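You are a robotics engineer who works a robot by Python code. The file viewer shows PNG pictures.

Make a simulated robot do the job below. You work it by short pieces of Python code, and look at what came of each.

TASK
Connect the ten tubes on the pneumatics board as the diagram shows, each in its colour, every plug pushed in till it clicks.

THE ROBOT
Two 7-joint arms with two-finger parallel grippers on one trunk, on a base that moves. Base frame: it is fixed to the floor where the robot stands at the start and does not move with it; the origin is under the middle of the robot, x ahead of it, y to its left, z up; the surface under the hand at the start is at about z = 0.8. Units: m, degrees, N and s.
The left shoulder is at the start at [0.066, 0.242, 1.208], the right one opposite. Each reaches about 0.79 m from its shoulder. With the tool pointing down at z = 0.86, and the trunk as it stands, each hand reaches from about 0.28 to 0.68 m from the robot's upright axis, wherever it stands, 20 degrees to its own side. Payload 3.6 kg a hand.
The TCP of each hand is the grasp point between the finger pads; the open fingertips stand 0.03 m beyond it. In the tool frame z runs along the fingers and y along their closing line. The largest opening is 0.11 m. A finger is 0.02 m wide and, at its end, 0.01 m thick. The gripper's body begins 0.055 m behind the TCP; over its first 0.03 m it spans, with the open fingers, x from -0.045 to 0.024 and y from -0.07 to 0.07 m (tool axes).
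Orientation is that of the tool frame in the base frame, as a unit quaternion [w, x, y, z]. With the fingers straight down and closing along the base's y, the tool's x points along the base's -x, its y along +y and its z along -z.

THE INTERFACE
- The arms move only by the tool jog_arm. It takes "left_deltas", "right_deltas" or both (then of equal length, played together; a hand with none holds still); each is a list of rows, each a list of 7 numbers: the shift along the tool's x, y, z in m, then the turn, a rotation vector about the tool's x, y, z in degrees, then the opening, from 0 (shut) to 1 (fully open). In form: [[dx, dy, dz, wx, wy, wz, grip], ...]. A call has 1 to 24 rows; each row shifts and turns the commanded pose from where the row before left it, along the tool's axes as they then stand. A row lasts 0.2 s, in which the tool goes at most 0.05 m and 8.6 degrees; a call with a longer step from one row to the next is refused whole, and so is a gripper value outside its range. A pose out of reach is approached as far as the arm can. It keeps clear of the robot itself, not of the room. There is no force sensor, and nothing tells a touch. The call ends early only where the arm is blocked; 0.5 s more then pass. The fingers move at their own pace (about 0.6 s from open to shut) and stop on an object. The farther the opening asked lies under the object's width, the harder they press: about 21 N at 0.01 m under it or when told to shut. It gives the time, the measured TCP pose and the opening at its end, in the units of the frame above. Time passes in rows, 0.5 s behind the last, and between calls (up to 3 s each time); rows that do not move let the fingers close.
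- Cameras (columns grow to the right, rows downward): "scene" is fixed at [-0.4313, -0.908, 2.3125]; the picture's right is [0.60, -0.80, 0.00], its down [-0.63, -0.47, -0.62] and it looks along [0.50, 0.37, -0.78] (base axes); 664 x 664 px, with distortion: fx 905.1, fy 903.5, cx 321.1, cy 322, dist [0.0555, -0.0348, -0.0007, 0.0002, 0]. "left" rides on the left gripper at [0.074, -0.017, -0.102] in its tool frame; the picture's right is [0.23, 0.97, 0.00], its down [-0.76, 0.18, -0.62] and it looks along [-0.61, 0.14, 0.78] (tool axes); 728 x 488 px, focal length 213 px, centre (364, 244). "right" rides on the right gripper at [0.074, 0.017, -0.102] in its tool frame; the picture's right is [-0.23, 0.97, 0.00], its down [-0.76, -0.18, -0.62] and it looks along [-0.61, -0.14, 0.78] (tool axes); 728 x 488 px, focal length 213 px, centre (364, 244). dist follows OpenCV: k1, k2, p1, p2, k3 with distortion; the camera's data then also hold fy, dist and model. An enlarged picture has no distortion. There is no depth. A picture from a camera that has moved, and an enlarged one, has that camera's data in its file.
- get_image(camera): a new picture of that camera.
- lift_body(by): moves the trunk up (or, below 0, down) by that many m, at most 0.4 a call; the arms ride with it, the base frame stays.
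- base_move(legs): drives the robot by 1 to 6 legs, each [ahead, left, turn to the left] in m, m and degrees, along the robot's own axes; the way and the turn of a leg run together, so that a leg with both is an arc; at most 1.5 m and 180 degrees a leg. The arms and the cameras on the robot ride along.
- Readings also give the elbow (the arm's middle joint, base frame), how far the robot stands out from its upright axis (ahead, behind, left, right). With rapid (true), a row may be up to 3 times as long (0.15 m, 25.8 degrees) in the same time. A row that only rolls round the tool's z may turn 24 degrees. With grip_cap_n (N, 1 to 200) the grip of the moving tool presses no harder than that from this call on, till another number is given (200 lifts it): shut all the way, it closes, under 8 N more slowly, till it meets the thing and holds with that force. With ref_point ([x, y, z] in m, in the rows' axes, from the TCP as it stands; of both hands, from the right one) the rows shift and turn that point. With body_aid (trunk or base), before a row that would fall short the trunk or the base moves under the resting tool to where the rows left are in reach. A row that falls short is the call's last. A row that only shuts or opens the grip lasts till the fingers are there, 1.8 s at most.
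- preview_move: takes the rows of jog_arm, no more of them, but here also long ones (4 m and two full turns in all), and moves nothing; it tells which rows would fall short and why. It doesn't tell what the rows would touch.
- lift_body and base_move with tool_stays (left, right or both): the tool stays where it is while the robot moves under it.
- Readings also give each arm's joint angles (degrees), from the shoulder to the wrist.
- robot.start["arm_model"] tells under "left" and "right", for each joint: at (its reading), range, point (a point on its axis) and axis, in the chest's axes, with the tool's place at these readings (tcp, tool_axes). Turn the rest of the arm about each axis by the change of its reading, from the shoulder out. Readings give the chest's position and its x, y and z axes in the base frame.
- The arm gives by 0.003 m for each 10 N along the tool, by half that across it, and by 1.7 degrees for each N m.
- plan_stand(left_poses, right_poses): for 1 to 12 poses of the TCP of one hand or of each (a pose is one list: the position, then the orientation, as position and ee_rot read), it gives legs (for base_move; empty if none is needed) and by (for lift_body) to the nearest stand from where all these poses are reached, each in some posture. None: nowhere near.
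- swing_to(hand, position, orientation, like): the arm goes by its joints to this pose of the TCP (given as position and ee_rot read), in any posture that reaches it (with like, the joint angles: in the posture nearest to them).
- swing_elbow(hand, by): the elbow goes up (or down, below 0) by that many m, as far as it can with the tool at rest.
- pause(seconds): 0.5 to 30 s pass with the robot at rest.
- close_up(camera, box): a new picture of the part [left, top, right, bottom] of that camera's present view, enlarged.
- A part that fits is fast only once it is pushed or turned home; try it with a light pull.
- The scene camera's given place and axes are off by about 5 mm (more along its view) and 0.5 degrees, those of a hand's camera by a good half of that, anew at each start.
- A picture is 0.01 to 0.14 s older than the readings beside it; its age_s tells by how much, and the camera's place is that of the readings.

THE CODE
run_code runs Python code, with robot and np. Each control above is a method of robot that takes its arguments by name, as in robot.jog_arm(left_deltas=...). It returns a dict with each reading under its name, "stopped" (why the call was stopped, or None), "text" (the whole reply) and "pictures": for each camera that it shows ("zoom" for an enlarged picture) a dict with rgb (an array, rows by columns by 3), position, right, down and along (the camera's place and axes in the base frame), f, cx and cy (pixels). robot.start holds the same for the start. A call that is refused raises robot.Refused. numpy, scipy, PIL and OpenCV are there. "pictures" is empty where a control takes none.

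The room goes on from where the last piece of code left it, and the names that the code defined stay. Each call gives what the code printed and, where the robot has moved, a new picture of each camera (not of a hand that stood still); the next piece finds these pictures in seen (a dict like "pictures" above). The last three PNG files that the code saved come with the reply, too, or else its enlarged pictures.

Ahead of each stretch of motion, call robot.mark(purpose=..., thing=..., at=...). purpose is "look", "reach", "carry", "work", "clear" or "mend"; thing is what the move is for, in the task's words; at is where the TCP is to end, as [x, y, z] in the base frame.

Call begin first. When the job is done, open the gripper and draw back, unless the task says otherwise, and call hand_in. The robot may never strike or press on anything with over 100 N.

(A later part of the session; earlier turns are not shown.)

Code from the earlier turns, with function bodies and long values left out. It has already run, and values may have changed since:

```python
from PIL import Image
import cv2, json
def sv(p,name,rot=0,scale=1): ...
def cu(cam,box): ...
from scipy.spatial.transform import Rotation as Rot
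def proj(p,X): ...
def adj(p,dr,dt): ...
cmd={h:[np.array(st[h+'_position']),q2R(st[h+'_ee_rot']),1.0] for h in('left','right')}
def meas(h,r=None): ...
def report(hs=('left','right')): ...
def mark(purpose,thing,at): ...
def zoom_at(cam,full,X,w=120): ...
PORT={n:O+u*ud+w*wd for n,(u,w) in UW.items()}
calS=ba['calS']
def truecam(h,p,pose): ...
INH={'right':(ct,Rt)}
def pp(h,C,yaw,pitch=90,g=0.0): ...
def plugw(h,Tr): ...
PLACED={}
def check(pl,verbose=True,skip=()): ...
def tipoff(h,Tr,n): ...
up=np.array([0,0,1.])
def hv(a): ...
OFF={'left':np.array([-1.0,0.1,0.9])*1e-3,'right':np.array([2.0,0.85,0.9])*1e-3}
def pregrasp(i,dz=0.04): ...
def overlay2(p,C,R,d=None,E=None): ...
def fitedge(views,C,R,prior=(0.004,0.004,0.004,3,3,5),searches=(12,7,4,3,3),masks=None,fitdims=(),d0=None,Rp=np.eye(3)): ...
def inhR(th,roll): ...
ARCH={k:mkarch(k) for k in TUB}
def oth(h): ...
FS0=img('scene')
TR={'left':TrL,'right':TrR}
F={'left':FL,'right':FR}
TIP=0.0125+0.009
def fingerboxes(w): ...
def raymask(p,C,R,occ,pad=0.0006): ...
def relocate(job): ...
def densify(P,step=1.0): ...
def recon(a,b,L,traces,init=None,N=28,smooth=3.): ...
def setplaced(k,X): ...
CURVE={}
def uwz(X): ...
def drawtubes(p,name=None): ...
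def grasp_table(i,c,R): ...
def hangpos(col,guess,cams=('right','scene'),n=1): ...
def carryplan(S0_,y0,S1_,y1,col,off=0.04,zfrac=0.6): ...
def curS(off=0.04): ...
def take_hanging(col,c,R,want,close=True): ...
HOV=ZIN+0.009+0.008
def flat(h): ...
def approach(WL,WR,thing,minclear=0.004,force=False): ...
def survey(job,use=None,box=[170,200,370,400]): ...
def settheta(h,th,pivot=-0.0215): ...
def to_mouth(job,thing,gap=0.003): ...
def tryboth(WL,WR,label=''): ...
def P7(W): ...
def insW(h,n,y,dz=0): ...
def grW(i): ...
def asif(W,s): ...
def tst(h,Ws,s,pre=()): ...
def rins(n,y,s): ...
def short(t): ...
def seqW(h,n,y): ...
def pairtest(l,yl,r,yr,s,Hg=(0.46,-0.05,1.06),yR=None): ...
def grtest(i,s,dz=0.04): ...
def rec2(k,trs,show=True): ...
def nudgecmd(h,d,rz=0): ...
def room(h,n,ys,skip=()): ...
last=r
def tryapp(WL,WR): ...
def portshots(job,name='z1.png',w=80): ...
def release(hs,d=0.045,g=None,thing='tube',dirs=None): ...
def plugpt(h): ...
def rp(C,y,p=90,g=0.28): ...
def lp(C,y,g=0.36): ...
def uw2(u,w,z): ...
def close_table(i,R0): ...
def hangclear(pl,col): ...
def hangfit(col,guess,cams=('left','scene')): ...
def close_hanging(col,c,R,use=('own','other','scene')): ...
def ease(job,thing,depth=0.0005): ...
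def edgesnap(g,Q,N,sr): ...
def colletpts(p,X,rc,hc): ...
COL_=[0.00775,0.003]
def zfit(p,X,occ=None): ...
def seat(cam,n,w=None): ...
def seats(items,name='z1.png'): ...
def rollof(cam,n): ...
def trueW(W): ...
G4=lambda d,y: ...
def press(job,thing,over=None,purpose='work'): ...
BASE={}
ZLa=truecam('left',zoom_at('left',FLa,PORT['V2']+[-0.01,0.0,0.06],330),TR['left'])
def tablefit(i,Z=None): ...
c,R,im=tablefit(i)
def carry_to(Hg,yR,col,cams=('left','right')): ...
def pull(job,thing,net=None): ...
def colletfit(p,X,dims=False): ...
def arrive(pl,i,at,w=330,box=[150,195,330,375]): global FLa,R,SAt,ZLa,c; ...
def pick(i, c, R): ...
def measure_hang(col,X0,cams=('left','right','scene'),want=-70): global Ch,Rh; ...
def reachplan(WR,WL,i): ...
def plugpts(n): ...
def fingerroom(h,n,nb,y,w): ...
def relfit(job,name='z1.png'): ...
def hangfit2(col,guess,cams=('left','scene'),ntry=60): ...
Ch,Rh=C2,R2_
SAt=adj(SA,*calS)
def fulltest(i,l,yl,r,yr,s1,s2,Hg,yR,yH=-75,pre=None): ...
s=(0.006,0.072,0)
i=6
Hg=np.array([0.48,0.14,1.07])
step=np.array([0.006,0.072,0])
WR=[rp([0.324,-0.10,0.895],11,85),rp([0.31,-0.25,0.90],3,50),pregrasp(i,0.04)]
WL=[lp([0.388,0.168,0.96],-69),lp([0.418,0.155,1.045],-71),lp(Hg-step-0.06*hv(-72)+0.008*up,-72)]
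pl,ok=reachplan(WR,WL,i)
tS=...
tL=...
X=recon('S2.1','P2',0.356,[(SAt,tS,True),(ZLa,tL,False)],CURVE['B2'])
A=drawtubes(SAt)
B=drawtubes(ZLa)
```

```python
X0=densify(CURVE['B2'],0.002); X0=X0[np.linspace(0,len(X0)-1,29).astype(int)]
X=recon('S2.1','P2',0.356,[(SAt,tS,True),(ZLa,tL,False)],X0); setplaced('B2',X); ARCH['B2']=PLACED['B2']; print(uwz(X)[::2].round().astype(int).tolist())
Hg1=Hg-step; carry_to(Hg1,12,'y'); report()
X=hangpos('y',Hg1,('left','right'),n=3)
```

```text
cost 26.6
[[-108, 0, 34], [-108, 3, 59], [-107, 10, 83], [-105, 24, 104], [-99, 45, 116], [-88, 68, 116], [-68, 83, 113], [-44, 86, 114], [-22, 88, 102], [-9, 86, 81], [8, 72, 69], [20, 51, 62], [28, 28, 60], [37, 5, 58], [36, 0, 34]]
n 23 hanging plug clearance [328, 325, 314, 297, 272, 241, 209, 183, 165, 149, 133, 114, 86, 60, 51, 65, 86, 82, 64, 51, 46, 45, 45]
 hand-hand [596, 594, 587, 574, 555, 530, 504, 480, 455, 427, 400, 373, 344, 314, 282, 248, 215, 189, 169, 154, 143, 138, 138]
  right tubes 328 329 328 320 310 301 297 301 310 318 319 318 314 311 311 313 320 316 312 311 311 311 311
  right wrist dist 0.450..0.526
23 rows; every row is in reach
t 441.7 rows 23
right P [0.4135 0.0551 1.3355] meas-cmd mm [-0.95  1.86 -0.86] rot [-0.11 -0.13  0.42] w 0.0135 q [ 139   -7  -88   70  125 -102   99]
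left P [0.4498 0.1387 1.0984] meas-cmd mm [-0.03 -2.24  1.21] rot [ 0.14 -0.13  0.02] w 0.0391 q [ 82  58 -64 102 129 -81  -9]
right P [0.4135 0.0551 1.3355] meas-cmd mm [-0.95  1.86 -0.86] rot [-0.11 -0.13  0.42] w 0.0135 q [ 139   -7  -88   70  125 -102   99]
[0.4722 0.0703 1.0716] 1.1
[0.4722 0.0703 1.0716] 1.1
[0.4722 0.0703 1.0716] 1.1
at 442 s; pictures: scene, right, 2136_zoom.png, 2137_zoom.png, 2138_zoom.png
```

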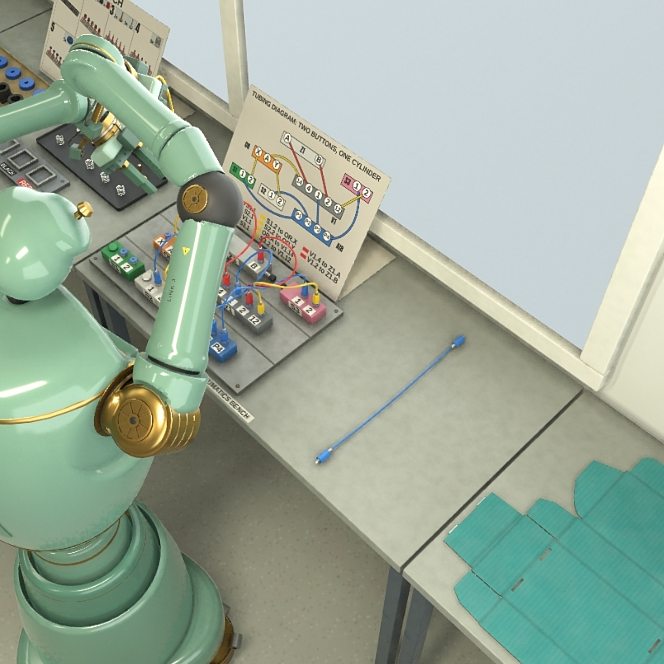

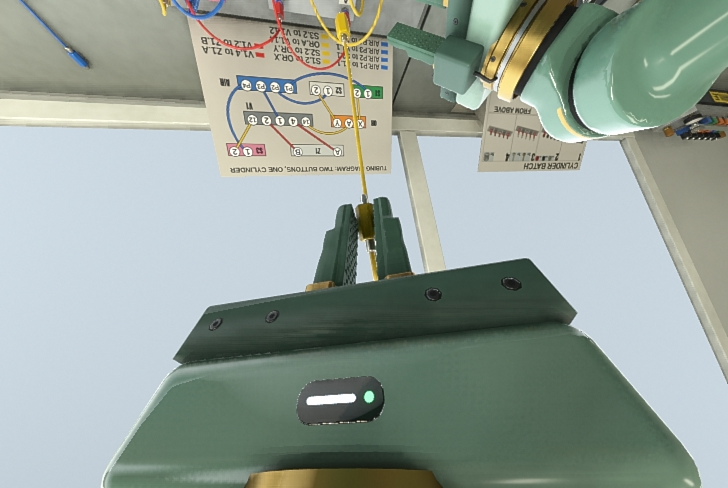

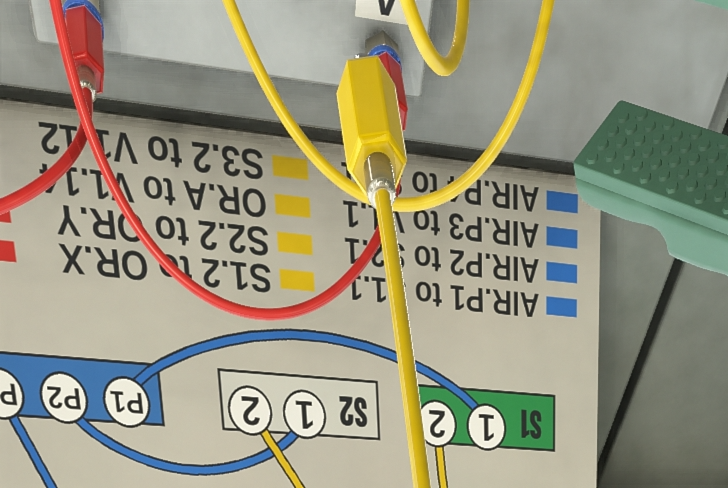

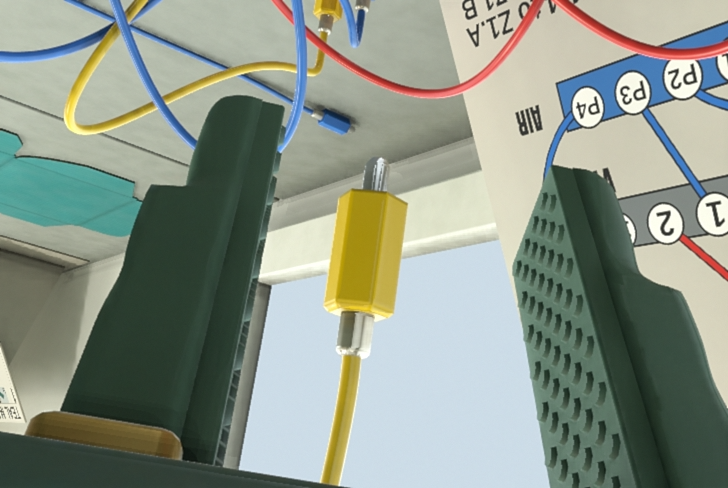

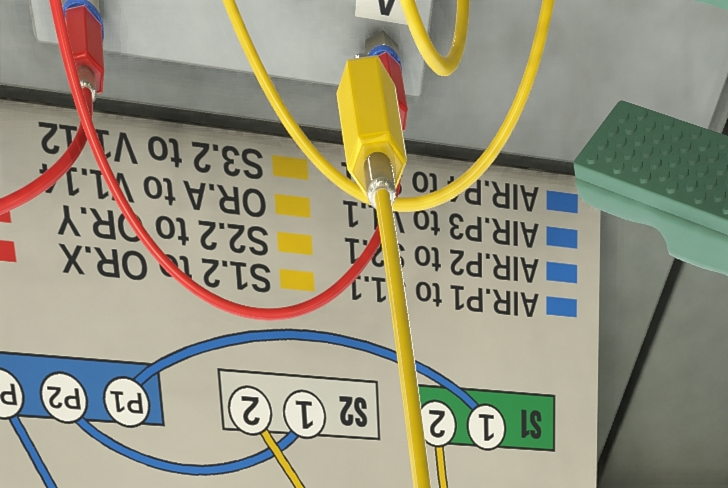

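```python
measure_hang('y',X[-1],cams=('left','right'),want=-70); print(Ch,Rh[:,2])
```

```text
[0.4722 0.0703 1.0715] 1.2
[0.4722 0.0703 1.0715] 1.2
hang [0.4732 0.0703 1.0732] axis [-0.0287  0.0029 -0.9996] ray misses [1.3 1.3] inl 0.62 corner heading 38
grasp heading -82 set 1 deg left, offset 40 mm
[0.4732 0.0703 1.0732] [-0.0287  0.0029 -0.9996]
at 442 s; pictures: z1.png
```

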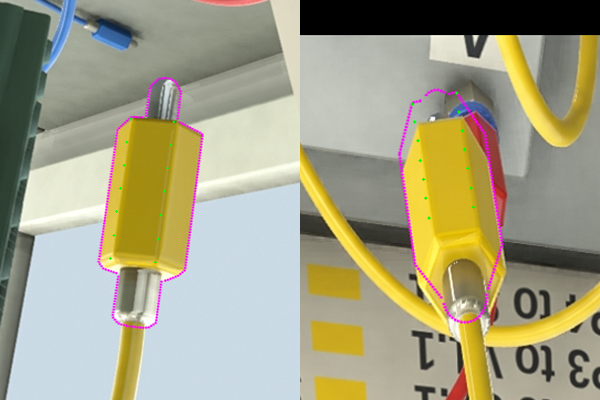

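```python
C2,R2_=hangfit2('y',Ch,cams=('left','right'))
```

```text
hang [0.4734 0.07   1.0731] axis [-0.0279  0.0016 -0.9996] inl 0.76 corner heading 37
hang [0.4734 0.07   1.0731] axis [-0.0279  0.0017 -0.9996] inl 0.76 corner heading 37
hang [0.4734 0.07   1.0731] axis [-0.0279  0.0017 -0.9996] inl 0.76 corner heading 37
hang [0.4734 0.07   1.0731] axis [-0.0279  0.0016 -0.9996] inl 0.76 corner heading 37
hang [0.4734 0.07   1.0731] axis [-0.0279  0.0016 -0.9996] inl 0.76 corner heading 37
at 442 s; pictures: z1.png
```

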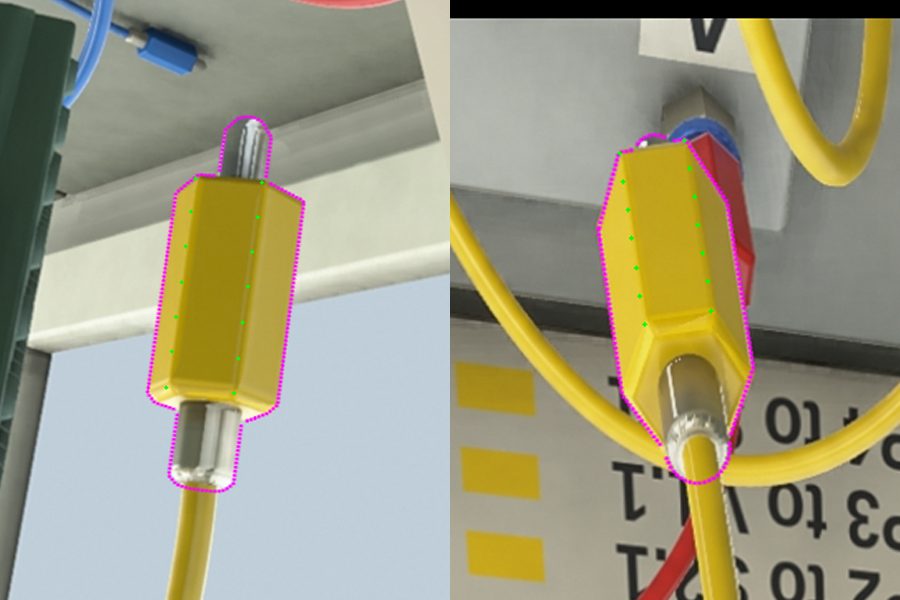

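```python
Ch,Rh=C2,R2_
G,hd=take_hanging('y',Ch,Rh,-75); im=close_hanging('y',Ch,Rh,use=('own','other')); flat('left'); Image.fromarray(im).save('z1.png'); print(INH); report(); print(last['robot x, y, heading'])
```

```text
heading -83
tubes 0.059 hands 0.099
6 rows; every row is in reach
in tool [ 0.9 -0.  23.1] off [-0.8 -0.  -2.2] ray miss 0.7
width 0.0117
left c [-1.35 -0.82 26.25] theta 41.0 side 1.9 roll 29.3 was c [ 0.91  0.   23.11] theta 42.1 side 0.0 roll 30.0 inl 0.72 n 147 tip moved [-2.57 -0.1   3.41]
{'right': (array([-0.0061,  0.0001,  0.0252]), array([[ 0.    , -0.766 ,  0.6428],
       [ 1.    ,  0.    ,  0.    ],
       [ 0.    ,  0.6428,  0.766 ]])), 'left': (array([-0.0013, -0.    ,  0.0262]), array([[-0.3774, -0.6538,  0.6559],
       [ 0.866 , -0.5   ,  0.    ],
       [ 0.3279,  0.568 ,  0.7549]]))}
left P [0.4728 0.0854 1.0912] meas-cmd mm [ 0.88 -2.13 -0.95] rot [ 0.01  0.07 -0.33] w 0.0117 q [ 84  45 -65  90 135 -88 -16]
right P [0.4136 0.0547 1.3357] meas-cmd mm [-0.85  1.46 -0.66] rot [-0.11 -0.13  0.42] w 0.0135 q [ 139   -7  -88   70  125 -102   99]
[-0.0681, -0.0698, 0.3]
at 444 s; pictures: scene, left, z1.png
```

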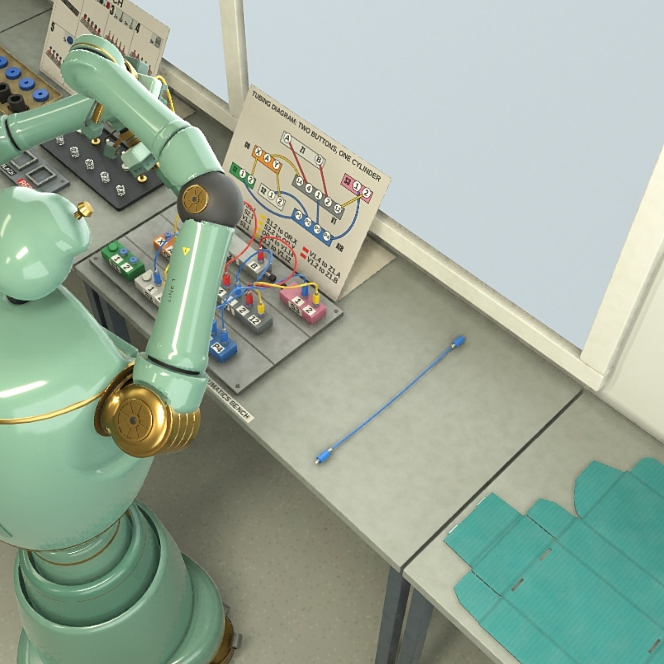

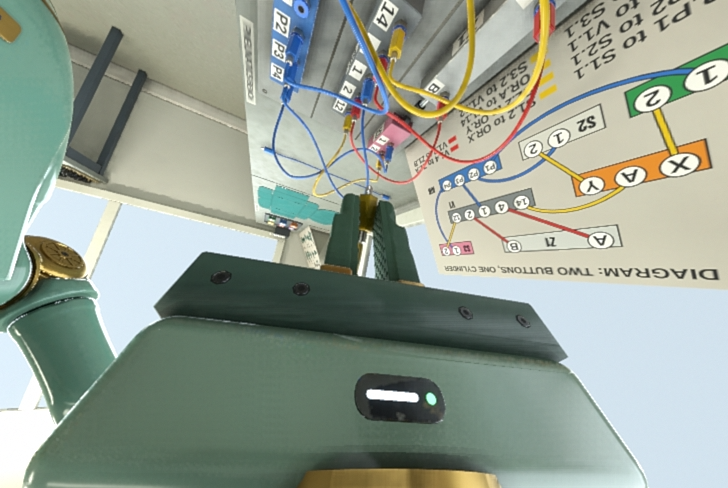

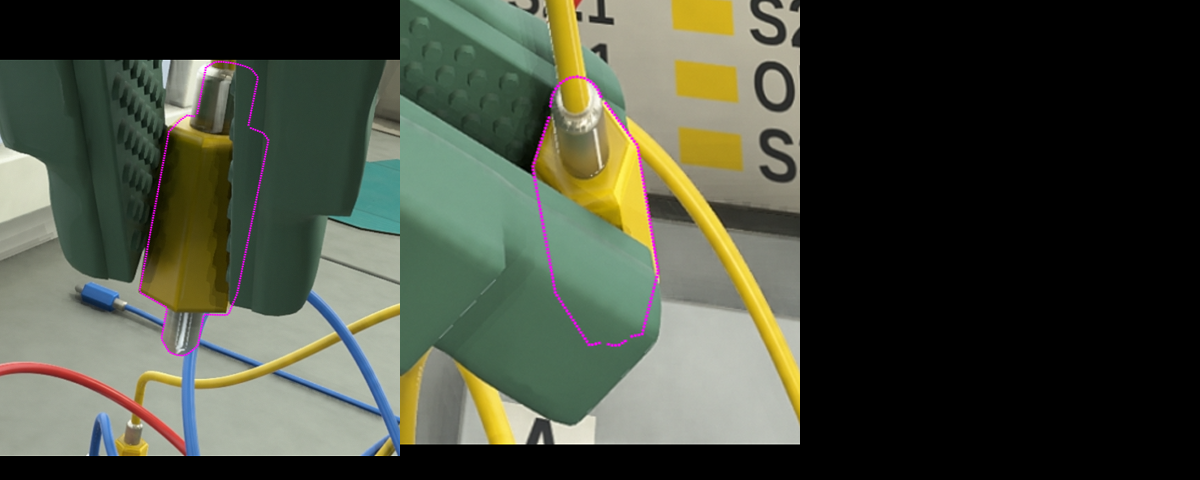

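```python
INH['left']=(np.array([-0.0003,0,0.0247]),inhR(41.5,30))
before={h:meas(h) for h in cmd}
mark('carry','yellow tube S1.2 to OR.X',cmd['right'][0]+OFF['right']+step)
r=robot.base_move(legs=[[0.006,0.072,0]]); last=r; print(r['stopped'],r['robot x, y, heading'],r['time_s'])
for h in cmd:
    m=meas(h); print(h,(m[0]-before[h][0]).round(4),np.degrees(Rot.from_matrix(m[1]@before[h][1].T).as_rotvec()).round(2)); cmd[h][0]=cmd[h][0]+step
relocate({}); report(); print(OFF)
```

```text
None [-0.0638, 0.0034, -0.0] 445.7
left [0.0045 0.0732 0.0004] [ 0.07  0.02 -0.18]
right [0.0062 0.0743 0.    ] [0.03 0.37 0.15]
left ports ['P1'] res 0.1 shift [ 0.6  -0.03 -0.11] [ 0.   -0.04  0.02] sd [0.53 0.72 0.72] | true-cmd [-0.32 -1.6  -0.46] [ 0.02  0.02 -0.52]
right ports [] res None shift [0. 0. 0.] [0. 0. 0.] sd [0.9 0.9 0.9] | true-cmd [-0.51  4.19 -0.39] [-0.11  0.23  0.48]
left P [0.4773 0.1586 1.0916] meas-cmd mm [-0.62 -0.93 -0.55] rot [ 0.08  0.1  -0.51] w 0.0117 q [ 84  45 -65  90 135 -88 -16]
right P [0.4198 0.129  1.3357] meas-cmd mm [-0.65  3.76 -0.66] rot [-0.08  0.24  0.56] w 0.0135 q [ 139   -7  -88   69  125 -102   98]
{'left': array([ 0.0008, -0.001 ,  0.0008]), 'right': array([0.   , 0.002, 0.   ])}
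at 446 s; pictures: scene, right, left, 2164_zoom.png
```

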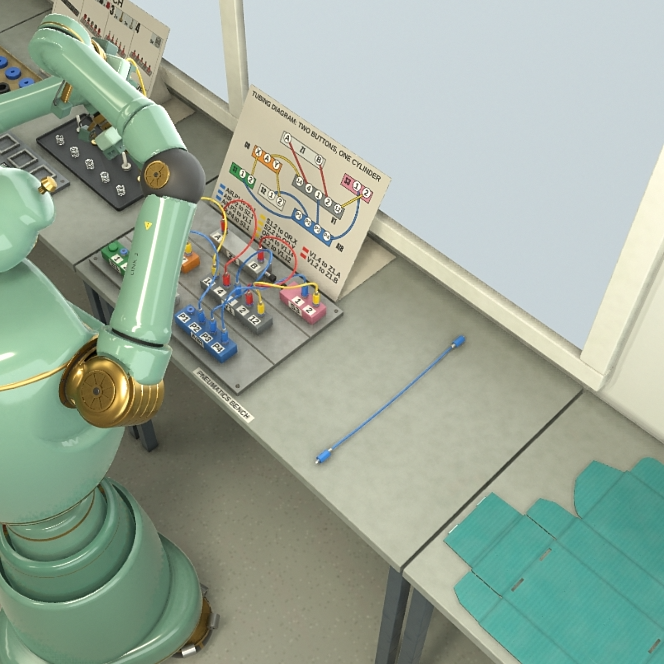

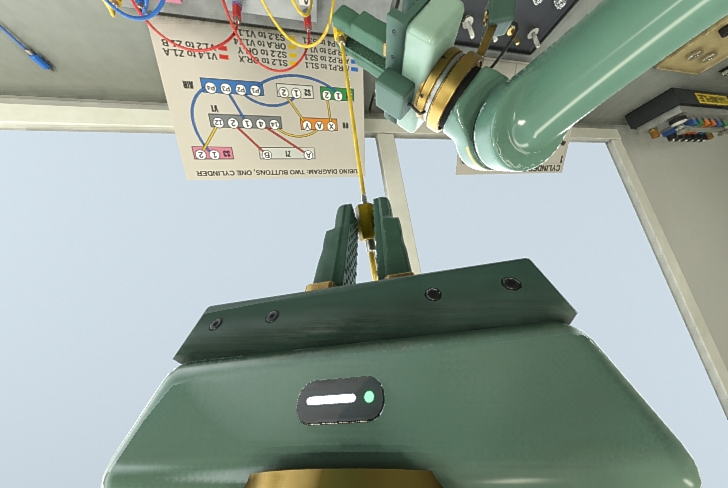

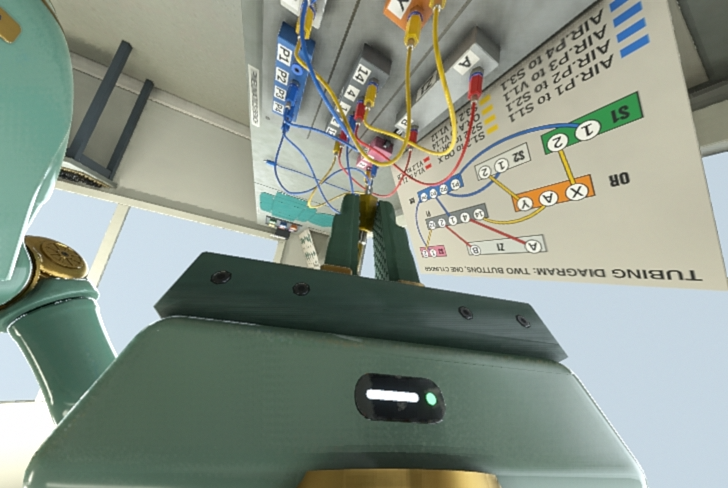

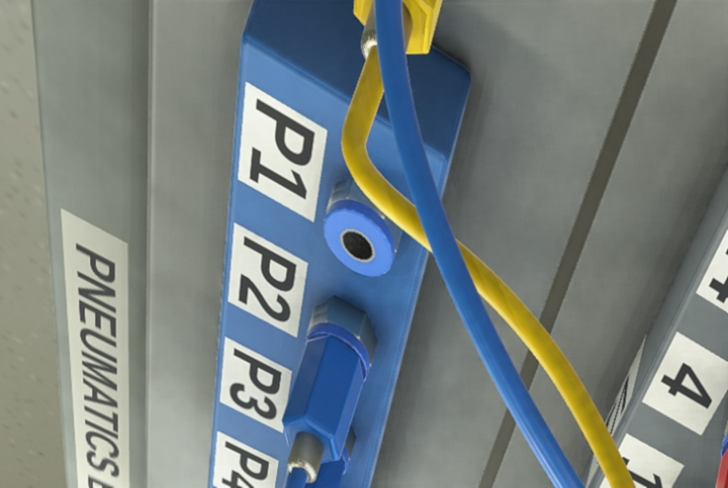

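```python
for h in cmd: nudgecmd(h,[-1.0,1.2,0])
job={'left':'X','right':'S1.2'}; thing='yellow tube S1.2 to OR.X'
yL,yR=-98,4
WL=[pp('left',[0.494,0.160,1.055],-89),pp('left',[0.508,0.182,0.995],-96),pp('left',PORT['X']+0.07*up,yL),pp('left',PORT['X']+HOV*up,yL)]
WR=[pp('right',[0.424,0.168,1.23],8),pp('right',[0.408,0.192,1.08],yR),pp('right',PORT['S1.2']+0.095*up,yR),pp('right',PORT['S1.2']+HOV*up,yR)]
pl=tryapp(WL,WR)
```

```text
hand-hand [94, 85, 74, 66, 57, 51, 49, 46, 47, 54, 63, 72, 75, 77, 77]
  left tubes 84 83 81 78 75 72 65 54 42 31 27 25 24 24 24
  left wrist dist 0.466..0.557
  right tubes 302 281 254 226 200 177 156 127 101 80 68 61 52 43 40
  right wrist dist 0.494..0.525
 span/dz/devL/devR 43/240/-79/3 50/220/-88/-5 61/194/-93/-10 71/169/-95/-12 81/146/-93/-11 89/125/-91/-10 96/105/-89/-8 99/85/-88/-8 99/67/-86/-7 99/51/-86/-7 99/36/-85/-7 99/21/-85/-7 99/9/-85/-7 99/2/-85/-7 99/0/-85/-7
17 rows; every row is in reach
at 446 s; pictures: scene
```

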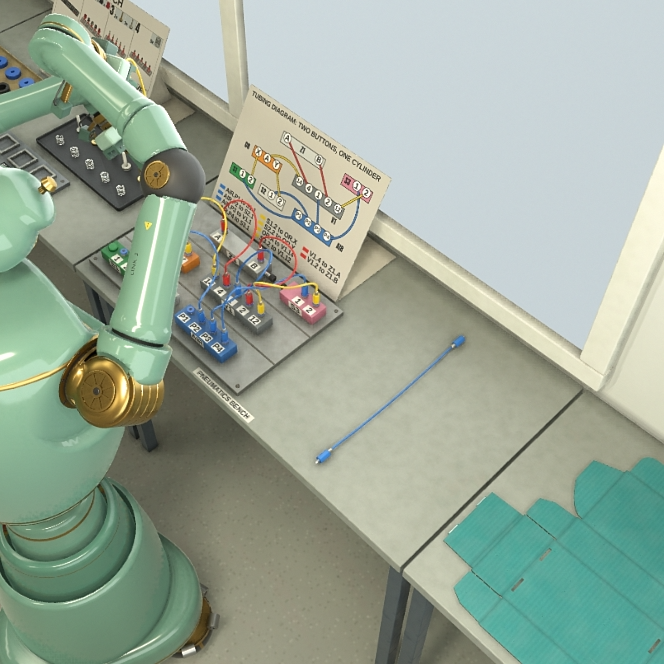

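```python
if approach(WL,WR,thing): survey(job,box=[70,160,250,340],use={'right':('own','other'),'left':('own','other')})
```

```text
hand-hand [94, 85, 74, 66, 57, 51, 49, 46, 47, 54, 63, 72, 75, 77, 77]
  left tubes 84 83 81 78 75 72 65 54 42 31 27 25 24 24 24
  left wrist dist 0.466..0.557
  right tubes 302 281 254 226 200 177 156 127 101 80 68 61 52 43 40
  right wrist dist 0.494..0.525
 span/dz/devL/devR 43/240/-79/3 50/220/-88/-5 61/194/-93/-10 71/169/-95/-12 81/146/-93/-11 89/125/-91/-10 96/105/-89/-8 99/85/-88/-8 99/67/-86/-7 99/51/-86/-7 99/36/-85/-7 99/21/-85/-7 99/9/-85/-7 99/2/-85/-7 99/0/-85/-7
17 rows; every row is in reach
15 rows; every row is in reach
left ports ['S1.1', 'X'] res 0.2 shift [0.21 0.52 0.33] [0.03 0.05 0.02] sd [0.12 0.18 0.11] | true-cmd [ 1.35 -2.41 -1.05] [-0.08 -0.06 -0.27]
right ports [] res None shift [0. 0. 0.] [0. 0. 0.] sd [0.9 0.9 0.9] | true-cmd [-1.09  1.42  1.24] [-0.2   0.1   0.54]
left c [-1.31  0.02 26.26] theta 40.8 side -0.9 roll 30.3 was c [-0.3  0.  24.7] theta 41.5 side 0.0 roll 30.0 inl 0.65 n 125 tip moved [-1.21 -0.32  1.74]
right c [-6.71 -0.37 27.11] theta 41.2 side -0.1 roll 2.1 was c [-6.14  0.1  25.21] theta 40.0 side 0.0 roll 0.0 inl 0.65 n 358 tip moved [-0.24 -0.51  1.62]
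left X tip offset mm [-0.09 -3.44  5.68] axis [-0.0164 -0.0113 -0.9998]
right S1.2 tip offset mm [ 0.09 -0.93  8.11] axis [-0.0218 -0.0071 -0.9997]
at 449 s; pictures: scene, right, left, z1.png, z2.png
```

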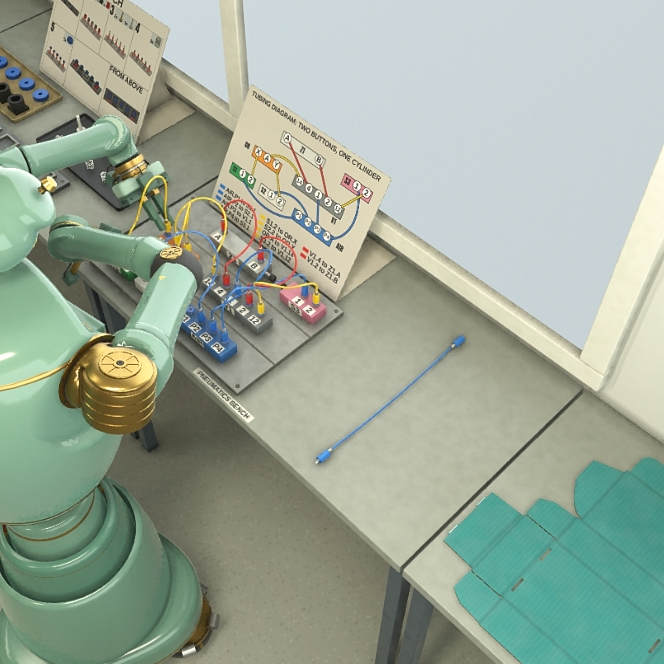

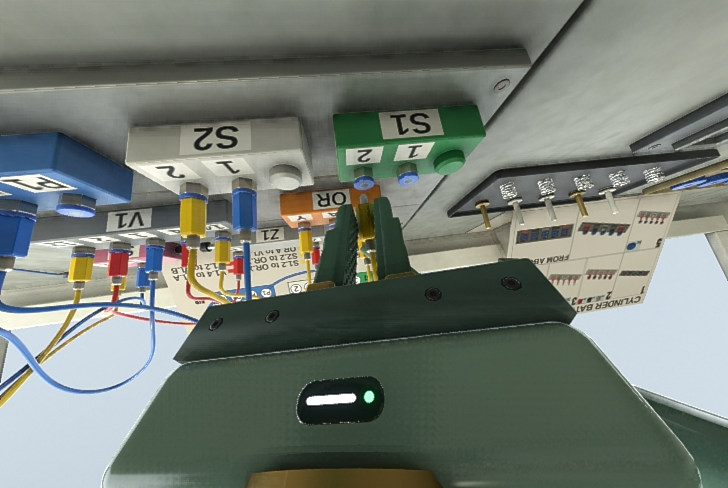

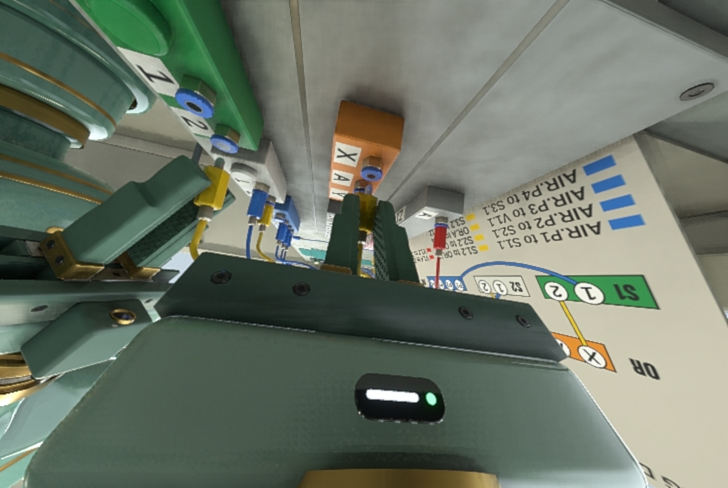

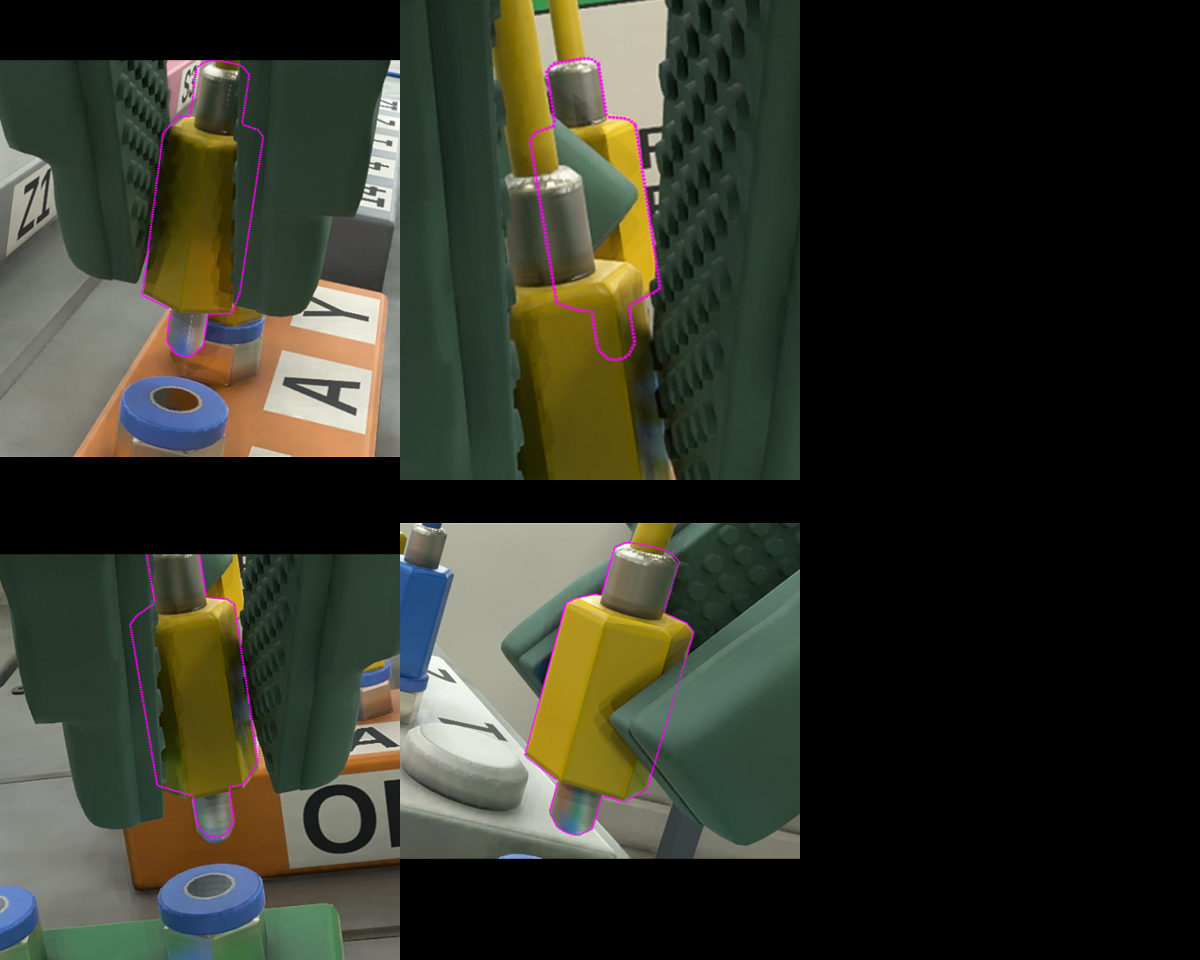

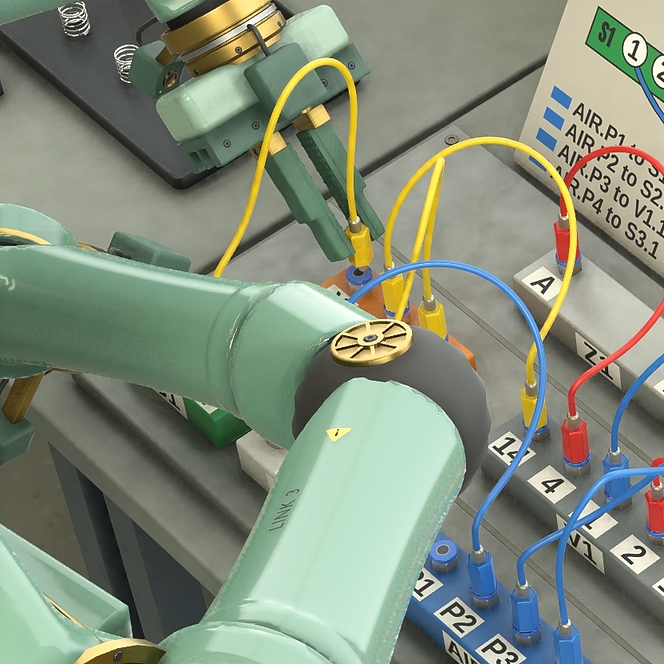

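```python
def relfit(job,name='z1.png',cams=None):
    row=[]
    for h,n in job.items():
        X=PORT[n]; C_,R_=plugw(h,TR[h]); views=[];masks=[]; occ=[(TR[g],lo,hi) for g in cmd for lo,hi in fingerboxes(last[g+'_width']+0.0005)]; inf0=[]; cs=(cams or {}).get(h,(h,oth(h)))
        for g in cs:
            if g=='scene': p=adj(zoom_at('scene',adj(FS0,*calS),X+0.016*up,110),*calS)
            else:
                Ft=truecam(g,F[g],TR[g]); w=int(np.clip(213*0.085/((X-Ft['position'])@Ft['along']),60,200)); p=truecam(g,zoom_at(g,Ft,X+0.016*up,w),TR[g])
            inl,x=colletfit(p,X); p['cx']=p['cx']+x[0]; p['cy']=p['cy']+x[1]; views.append(p); masks.append(raymask(p,C_,R_,occ)); inf0.append(round(float(inl),2))
        best=None
        for d in([0,0,0],[.001,0,0],[-.001,0,0],[0,.001,0],[0,-.001,0]):
            o=fitedge(views,C_+d,R_,prior=(.002,.002,.002,.05,.05,.3),searches=(10,6,4,3),masks=masks)
            if best is None or o[2]['inl']>best[2]['inl']: best=o
        c,R,inf=best; d=c+TIP*R[:,2]-C_-TIP*R_[:,2]; TR[h]=(TR[h][0]+d,TR[h][1])
        print(h,n,'tip offset mm',(tipoff(h,TR[h],n)*1e3).round(2),'changed',(d*1e3).round(2),'inl %.2f'%inf['inl'],'collets',inf0)
        for g,p in zip(cs,views):
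            im=overlay2(p,c,R)
            for q in list(colletpts(p,X,*COL_)[0][::2])+[proj(p,X+z*up) for z in np.arange(0,0.012,0.001)]: cv2.circle(im,tuple(np.round(q*16).astype(int).tolist()),12 if g!='scene' else 6,(0,255,0),-1,cv2.LINE_AA,4)
            uv=proj(p,X+0.008*up); s=p['f']*(0.034 if g!='scene' else 0.045)/((X-p['position'])@p['along']); im=cv2.warpAffine(im,np.array([[400/s,0,180-uv[0]*400/s],[0,400/s,220-uv[1]*400/s]]),(360,440),flags=cv2.INTER_CUBIC)
            row.append(im if g=='scene' else im[::-1,::-1])
    Image.fromarray(np.hstack(row)).save(name)
CM={'left':('left','scene')}
relfit(job,cams=CM)
```

```text
left X tip offset mm [-0.05 -4.24  5.73] changed [ 0.04 -0.8   0.06] inl 0.85 collets [0.67, 0.41]
right S1.2 tip offset mm [-0.92 -2.03  8.09] changed [-1.   -1.1  -0.02] inl 0.72 collets [0.91, 0.9]
at 449 s; pictures: z1.png
```

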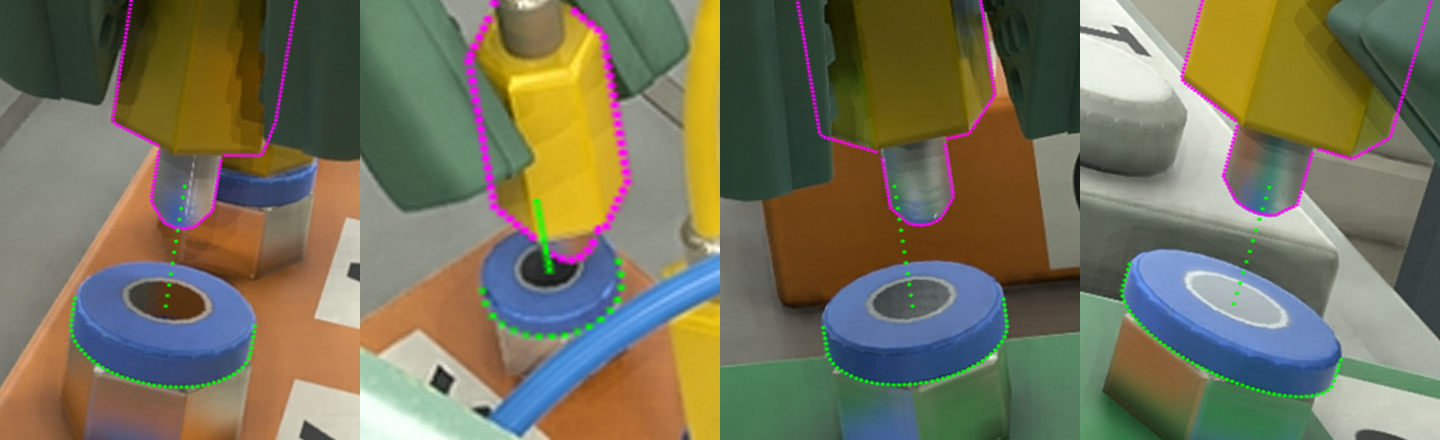

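```python
to_mouth(job,thing,gap=0.003); relocate({}); relfit(job,cams=CM)
```

```text
3 rows; every row is in reach
left ports ['S1.1'] res 0.1 shift [ 0.92 -0.98  0.11] [-0.01 -0.01  0.02] sd [0.65 0.67 0.51] | true-cmd [ 1.95 -2.84 -0.69] [-0.33  0.31 -0.32]
right ports [] res None shift [0. 0. 0.] [0. 0. 0.] sd [0.9 0.9 0.9] | true-cmd [-1.55  1.7  -0.19] [-0.32  0.08  0.44]
left X tip offset mm [ 0.44 -0.53  3.43] changed [ 0.16 -0.72  0.03] inl 0.85 collets [0.66, 0.38]
right S1.2 tip offset mm [-0.26  0.71  2.19] changed [-0.82 -0.56  0.59] inl 0.76 collets [0.71, 0.82]
at 450 s; pictures: scene, right, left, z1.png
```

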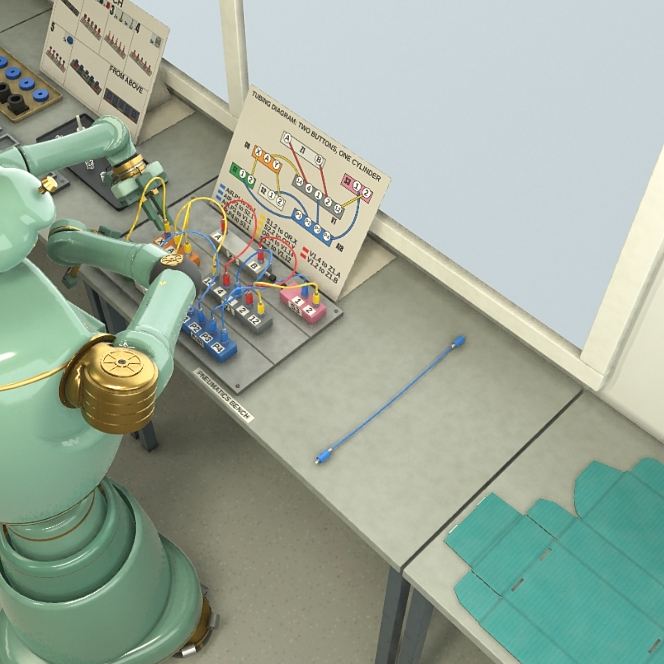

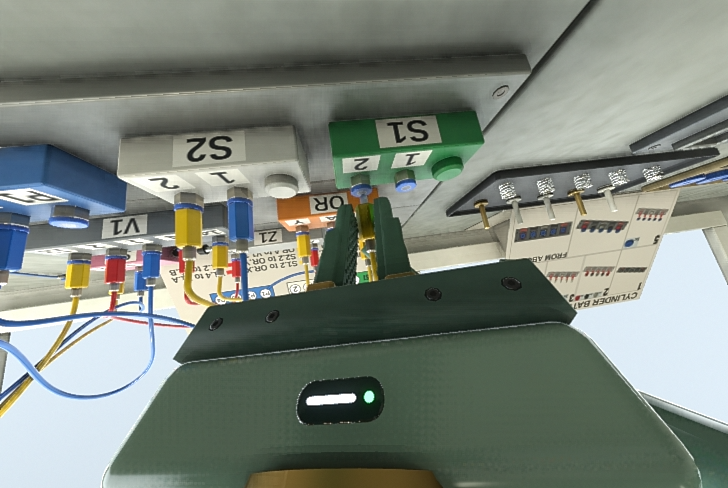

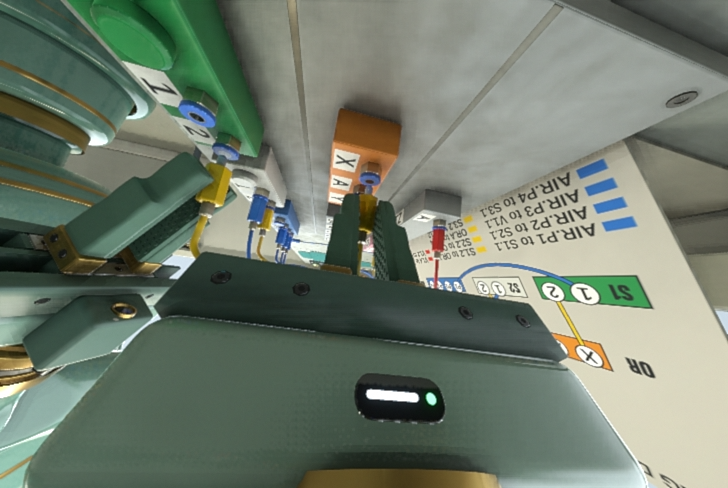

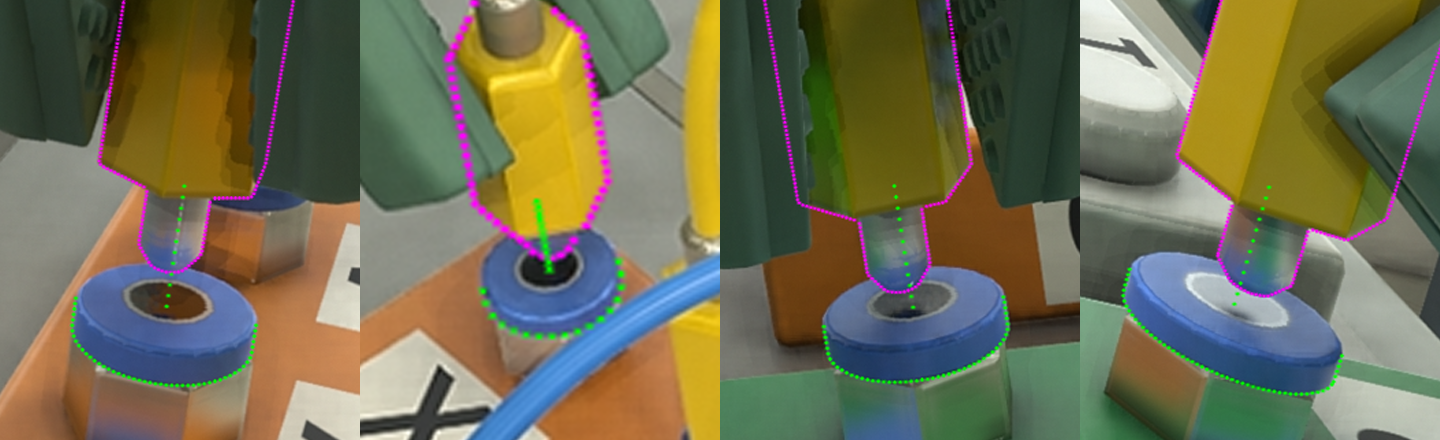

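```python
for h in job: TR[h]=(TR[h][0]-0.0005*up,TR[h][1])
press(job,thing); print(BASE); relocate(job); report()
seats([('left','X'),('right','S1.2'),('left','S1.2')])
```

```text
left reach 0.51 over 8.4
right reach 0.58 over 9.1
7 rows; every row is in reach
{'right': np.float64(-9.073435590878365e-05), 'left': np.float64(-0.0011619248142680227)}
left ports ['S1.1'] res 0.1 shift [ 0.13 -0.49  0.6 ] [-0.    0.01  0.01] sd [0.6  0.63 0.42] | true-cmd [ 2.27 -1.14  7.87] [-0.35 -0.28 -0.51]
right ports [] res None shift [0. 0. 0.] [0. 0. 0.] sd [0.9 0.9 0.9] | true-cmd [-2.73  1.83  7.95] [-0.33 -1.19  0.43]
left X tip offset mm [ 0.39  1.42 -8.44]
right S1.2 tip offset mm [ 1.46  0.76 -9.54]
left P [0.5126 0.2055 0.8825] meas-cmd mm [ 2.11 -0.62  6.77] rot [-0.35 -0.32 -0.56] w 0.0117 q [ 67  32 -64  54 134 -92 -62]
right P [0.3877 0.1929 0.8785] meas-cmd mm [-3.02  1.25  7.43] rot [-0.33 -1.25  0.38] w 0.0138 q [  77  -22 -107   69   61  -96  130]
left X gap 1.11 mm inl collet 0.34 plug 0.20
right S1.2 gap -0.21 mm inl collet 0.50 plug 0.28
left S1.2 gap -0.41 mm inl collet 0.80 plug 0.30
at 452 s; pictures: scene, right, left, z1.png
```

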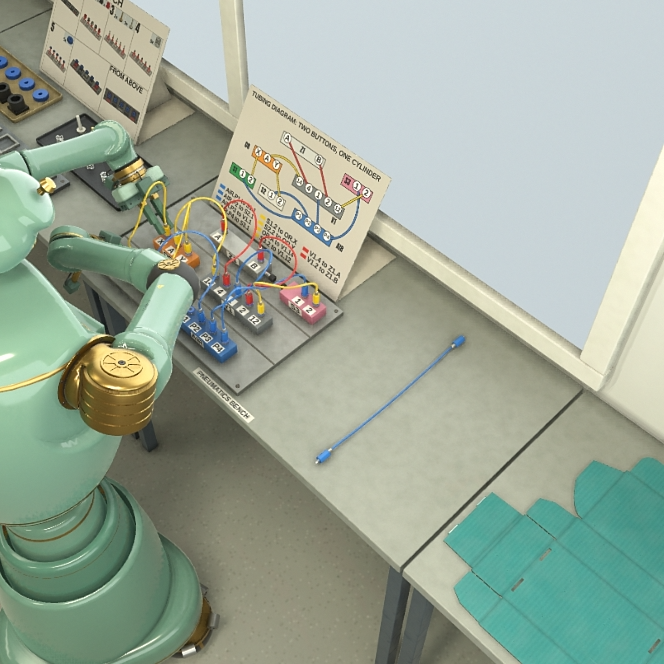

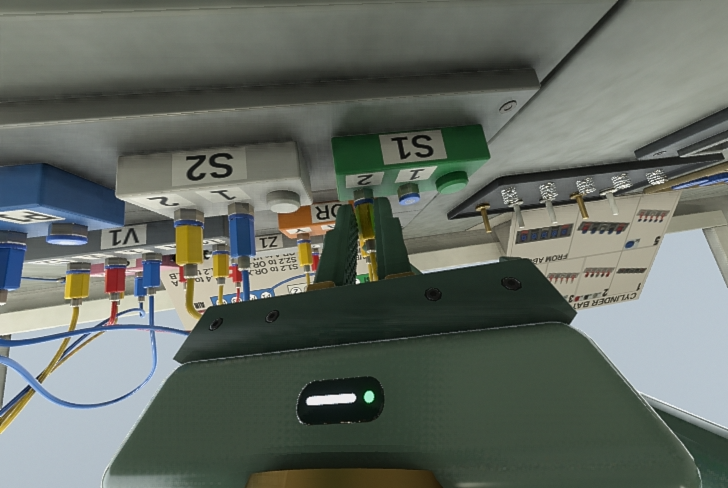

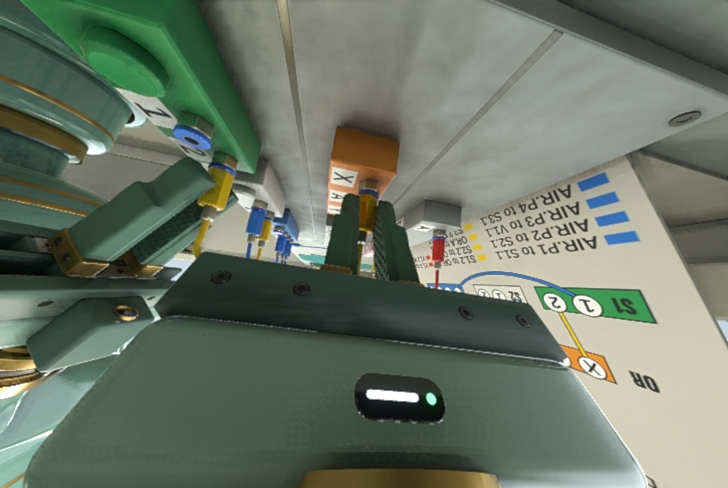

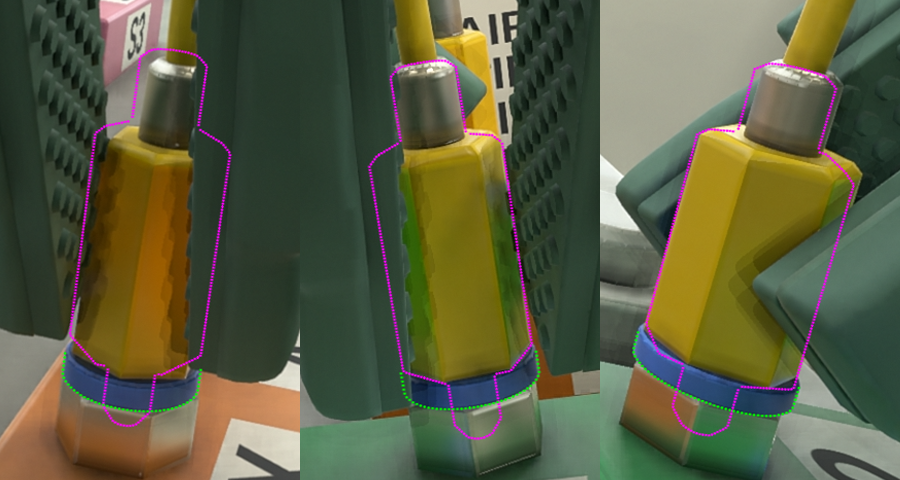

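```python
BASE['left']=0.0003; BASE['right']=0.0001
pull(job,thing); relocate(job); report()
seats([('left','X'),('right','S1.2'),('left','S1.2')]); SA=cu('scene',[100,160,210,270]); SAt=adj(SA,*calS); sv(SA,'z2.png')
Z=cu('right',[280,140,450,300]); Image.fromarray(Z['rgb'][::-1,::-1]).save('z3.png')
```

```text
left gave 7.6, rising 9.8
right gave 7.8, rising 10.3
3 rows; every row is in reach
left ports ['S1.1'] res 0.0 shift [-0.09  0.1  -0.01] [ 0.  0. -0.] sd [0.58 0.6  0.41] | true-cmd [ 1.82 -3.02 -2.2 ] [ 0.01  0.16 -0.6 ]
right ports [] res None shift [0. 0. 0.] [0. 0. 0.] sd [0.9 0.9 0.9] | true-cmd [-1.03  0.97 -2.22] [-0.27  0.35  0.51]
left X tip offset mm [-0.28  0.79 -8.85]
right S1.2 tip offset mm [  1.16  -0.11 -10.06]
left P [0.513  0.2052 0.8826] meas-cmd mm [ 2.39 -1.92 -2.88] rot [ 0.05  0.16 -0.57] w 0.0117 q [ 67  32 -64  55 133 -92 -60]
right P [0.3897 0.1918 0.8783] meas-cmd mm [-0.02  0.23 -3.05] rot [-0.21  0.36  0.57] w 0.0138 q [  77  -22 -106   70   62  -96  130]
left X gap -0.47 mm inl collet 0.37 plug 0.20
right S1.2 gap 0.43 mm inl collet 0.52 plug 0.29
left S1.2 gap 0.08 mm inl collet 0.78 plug 0.53
at 453 s; pictures: scene, z1.png, z2.png, z3.png
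```

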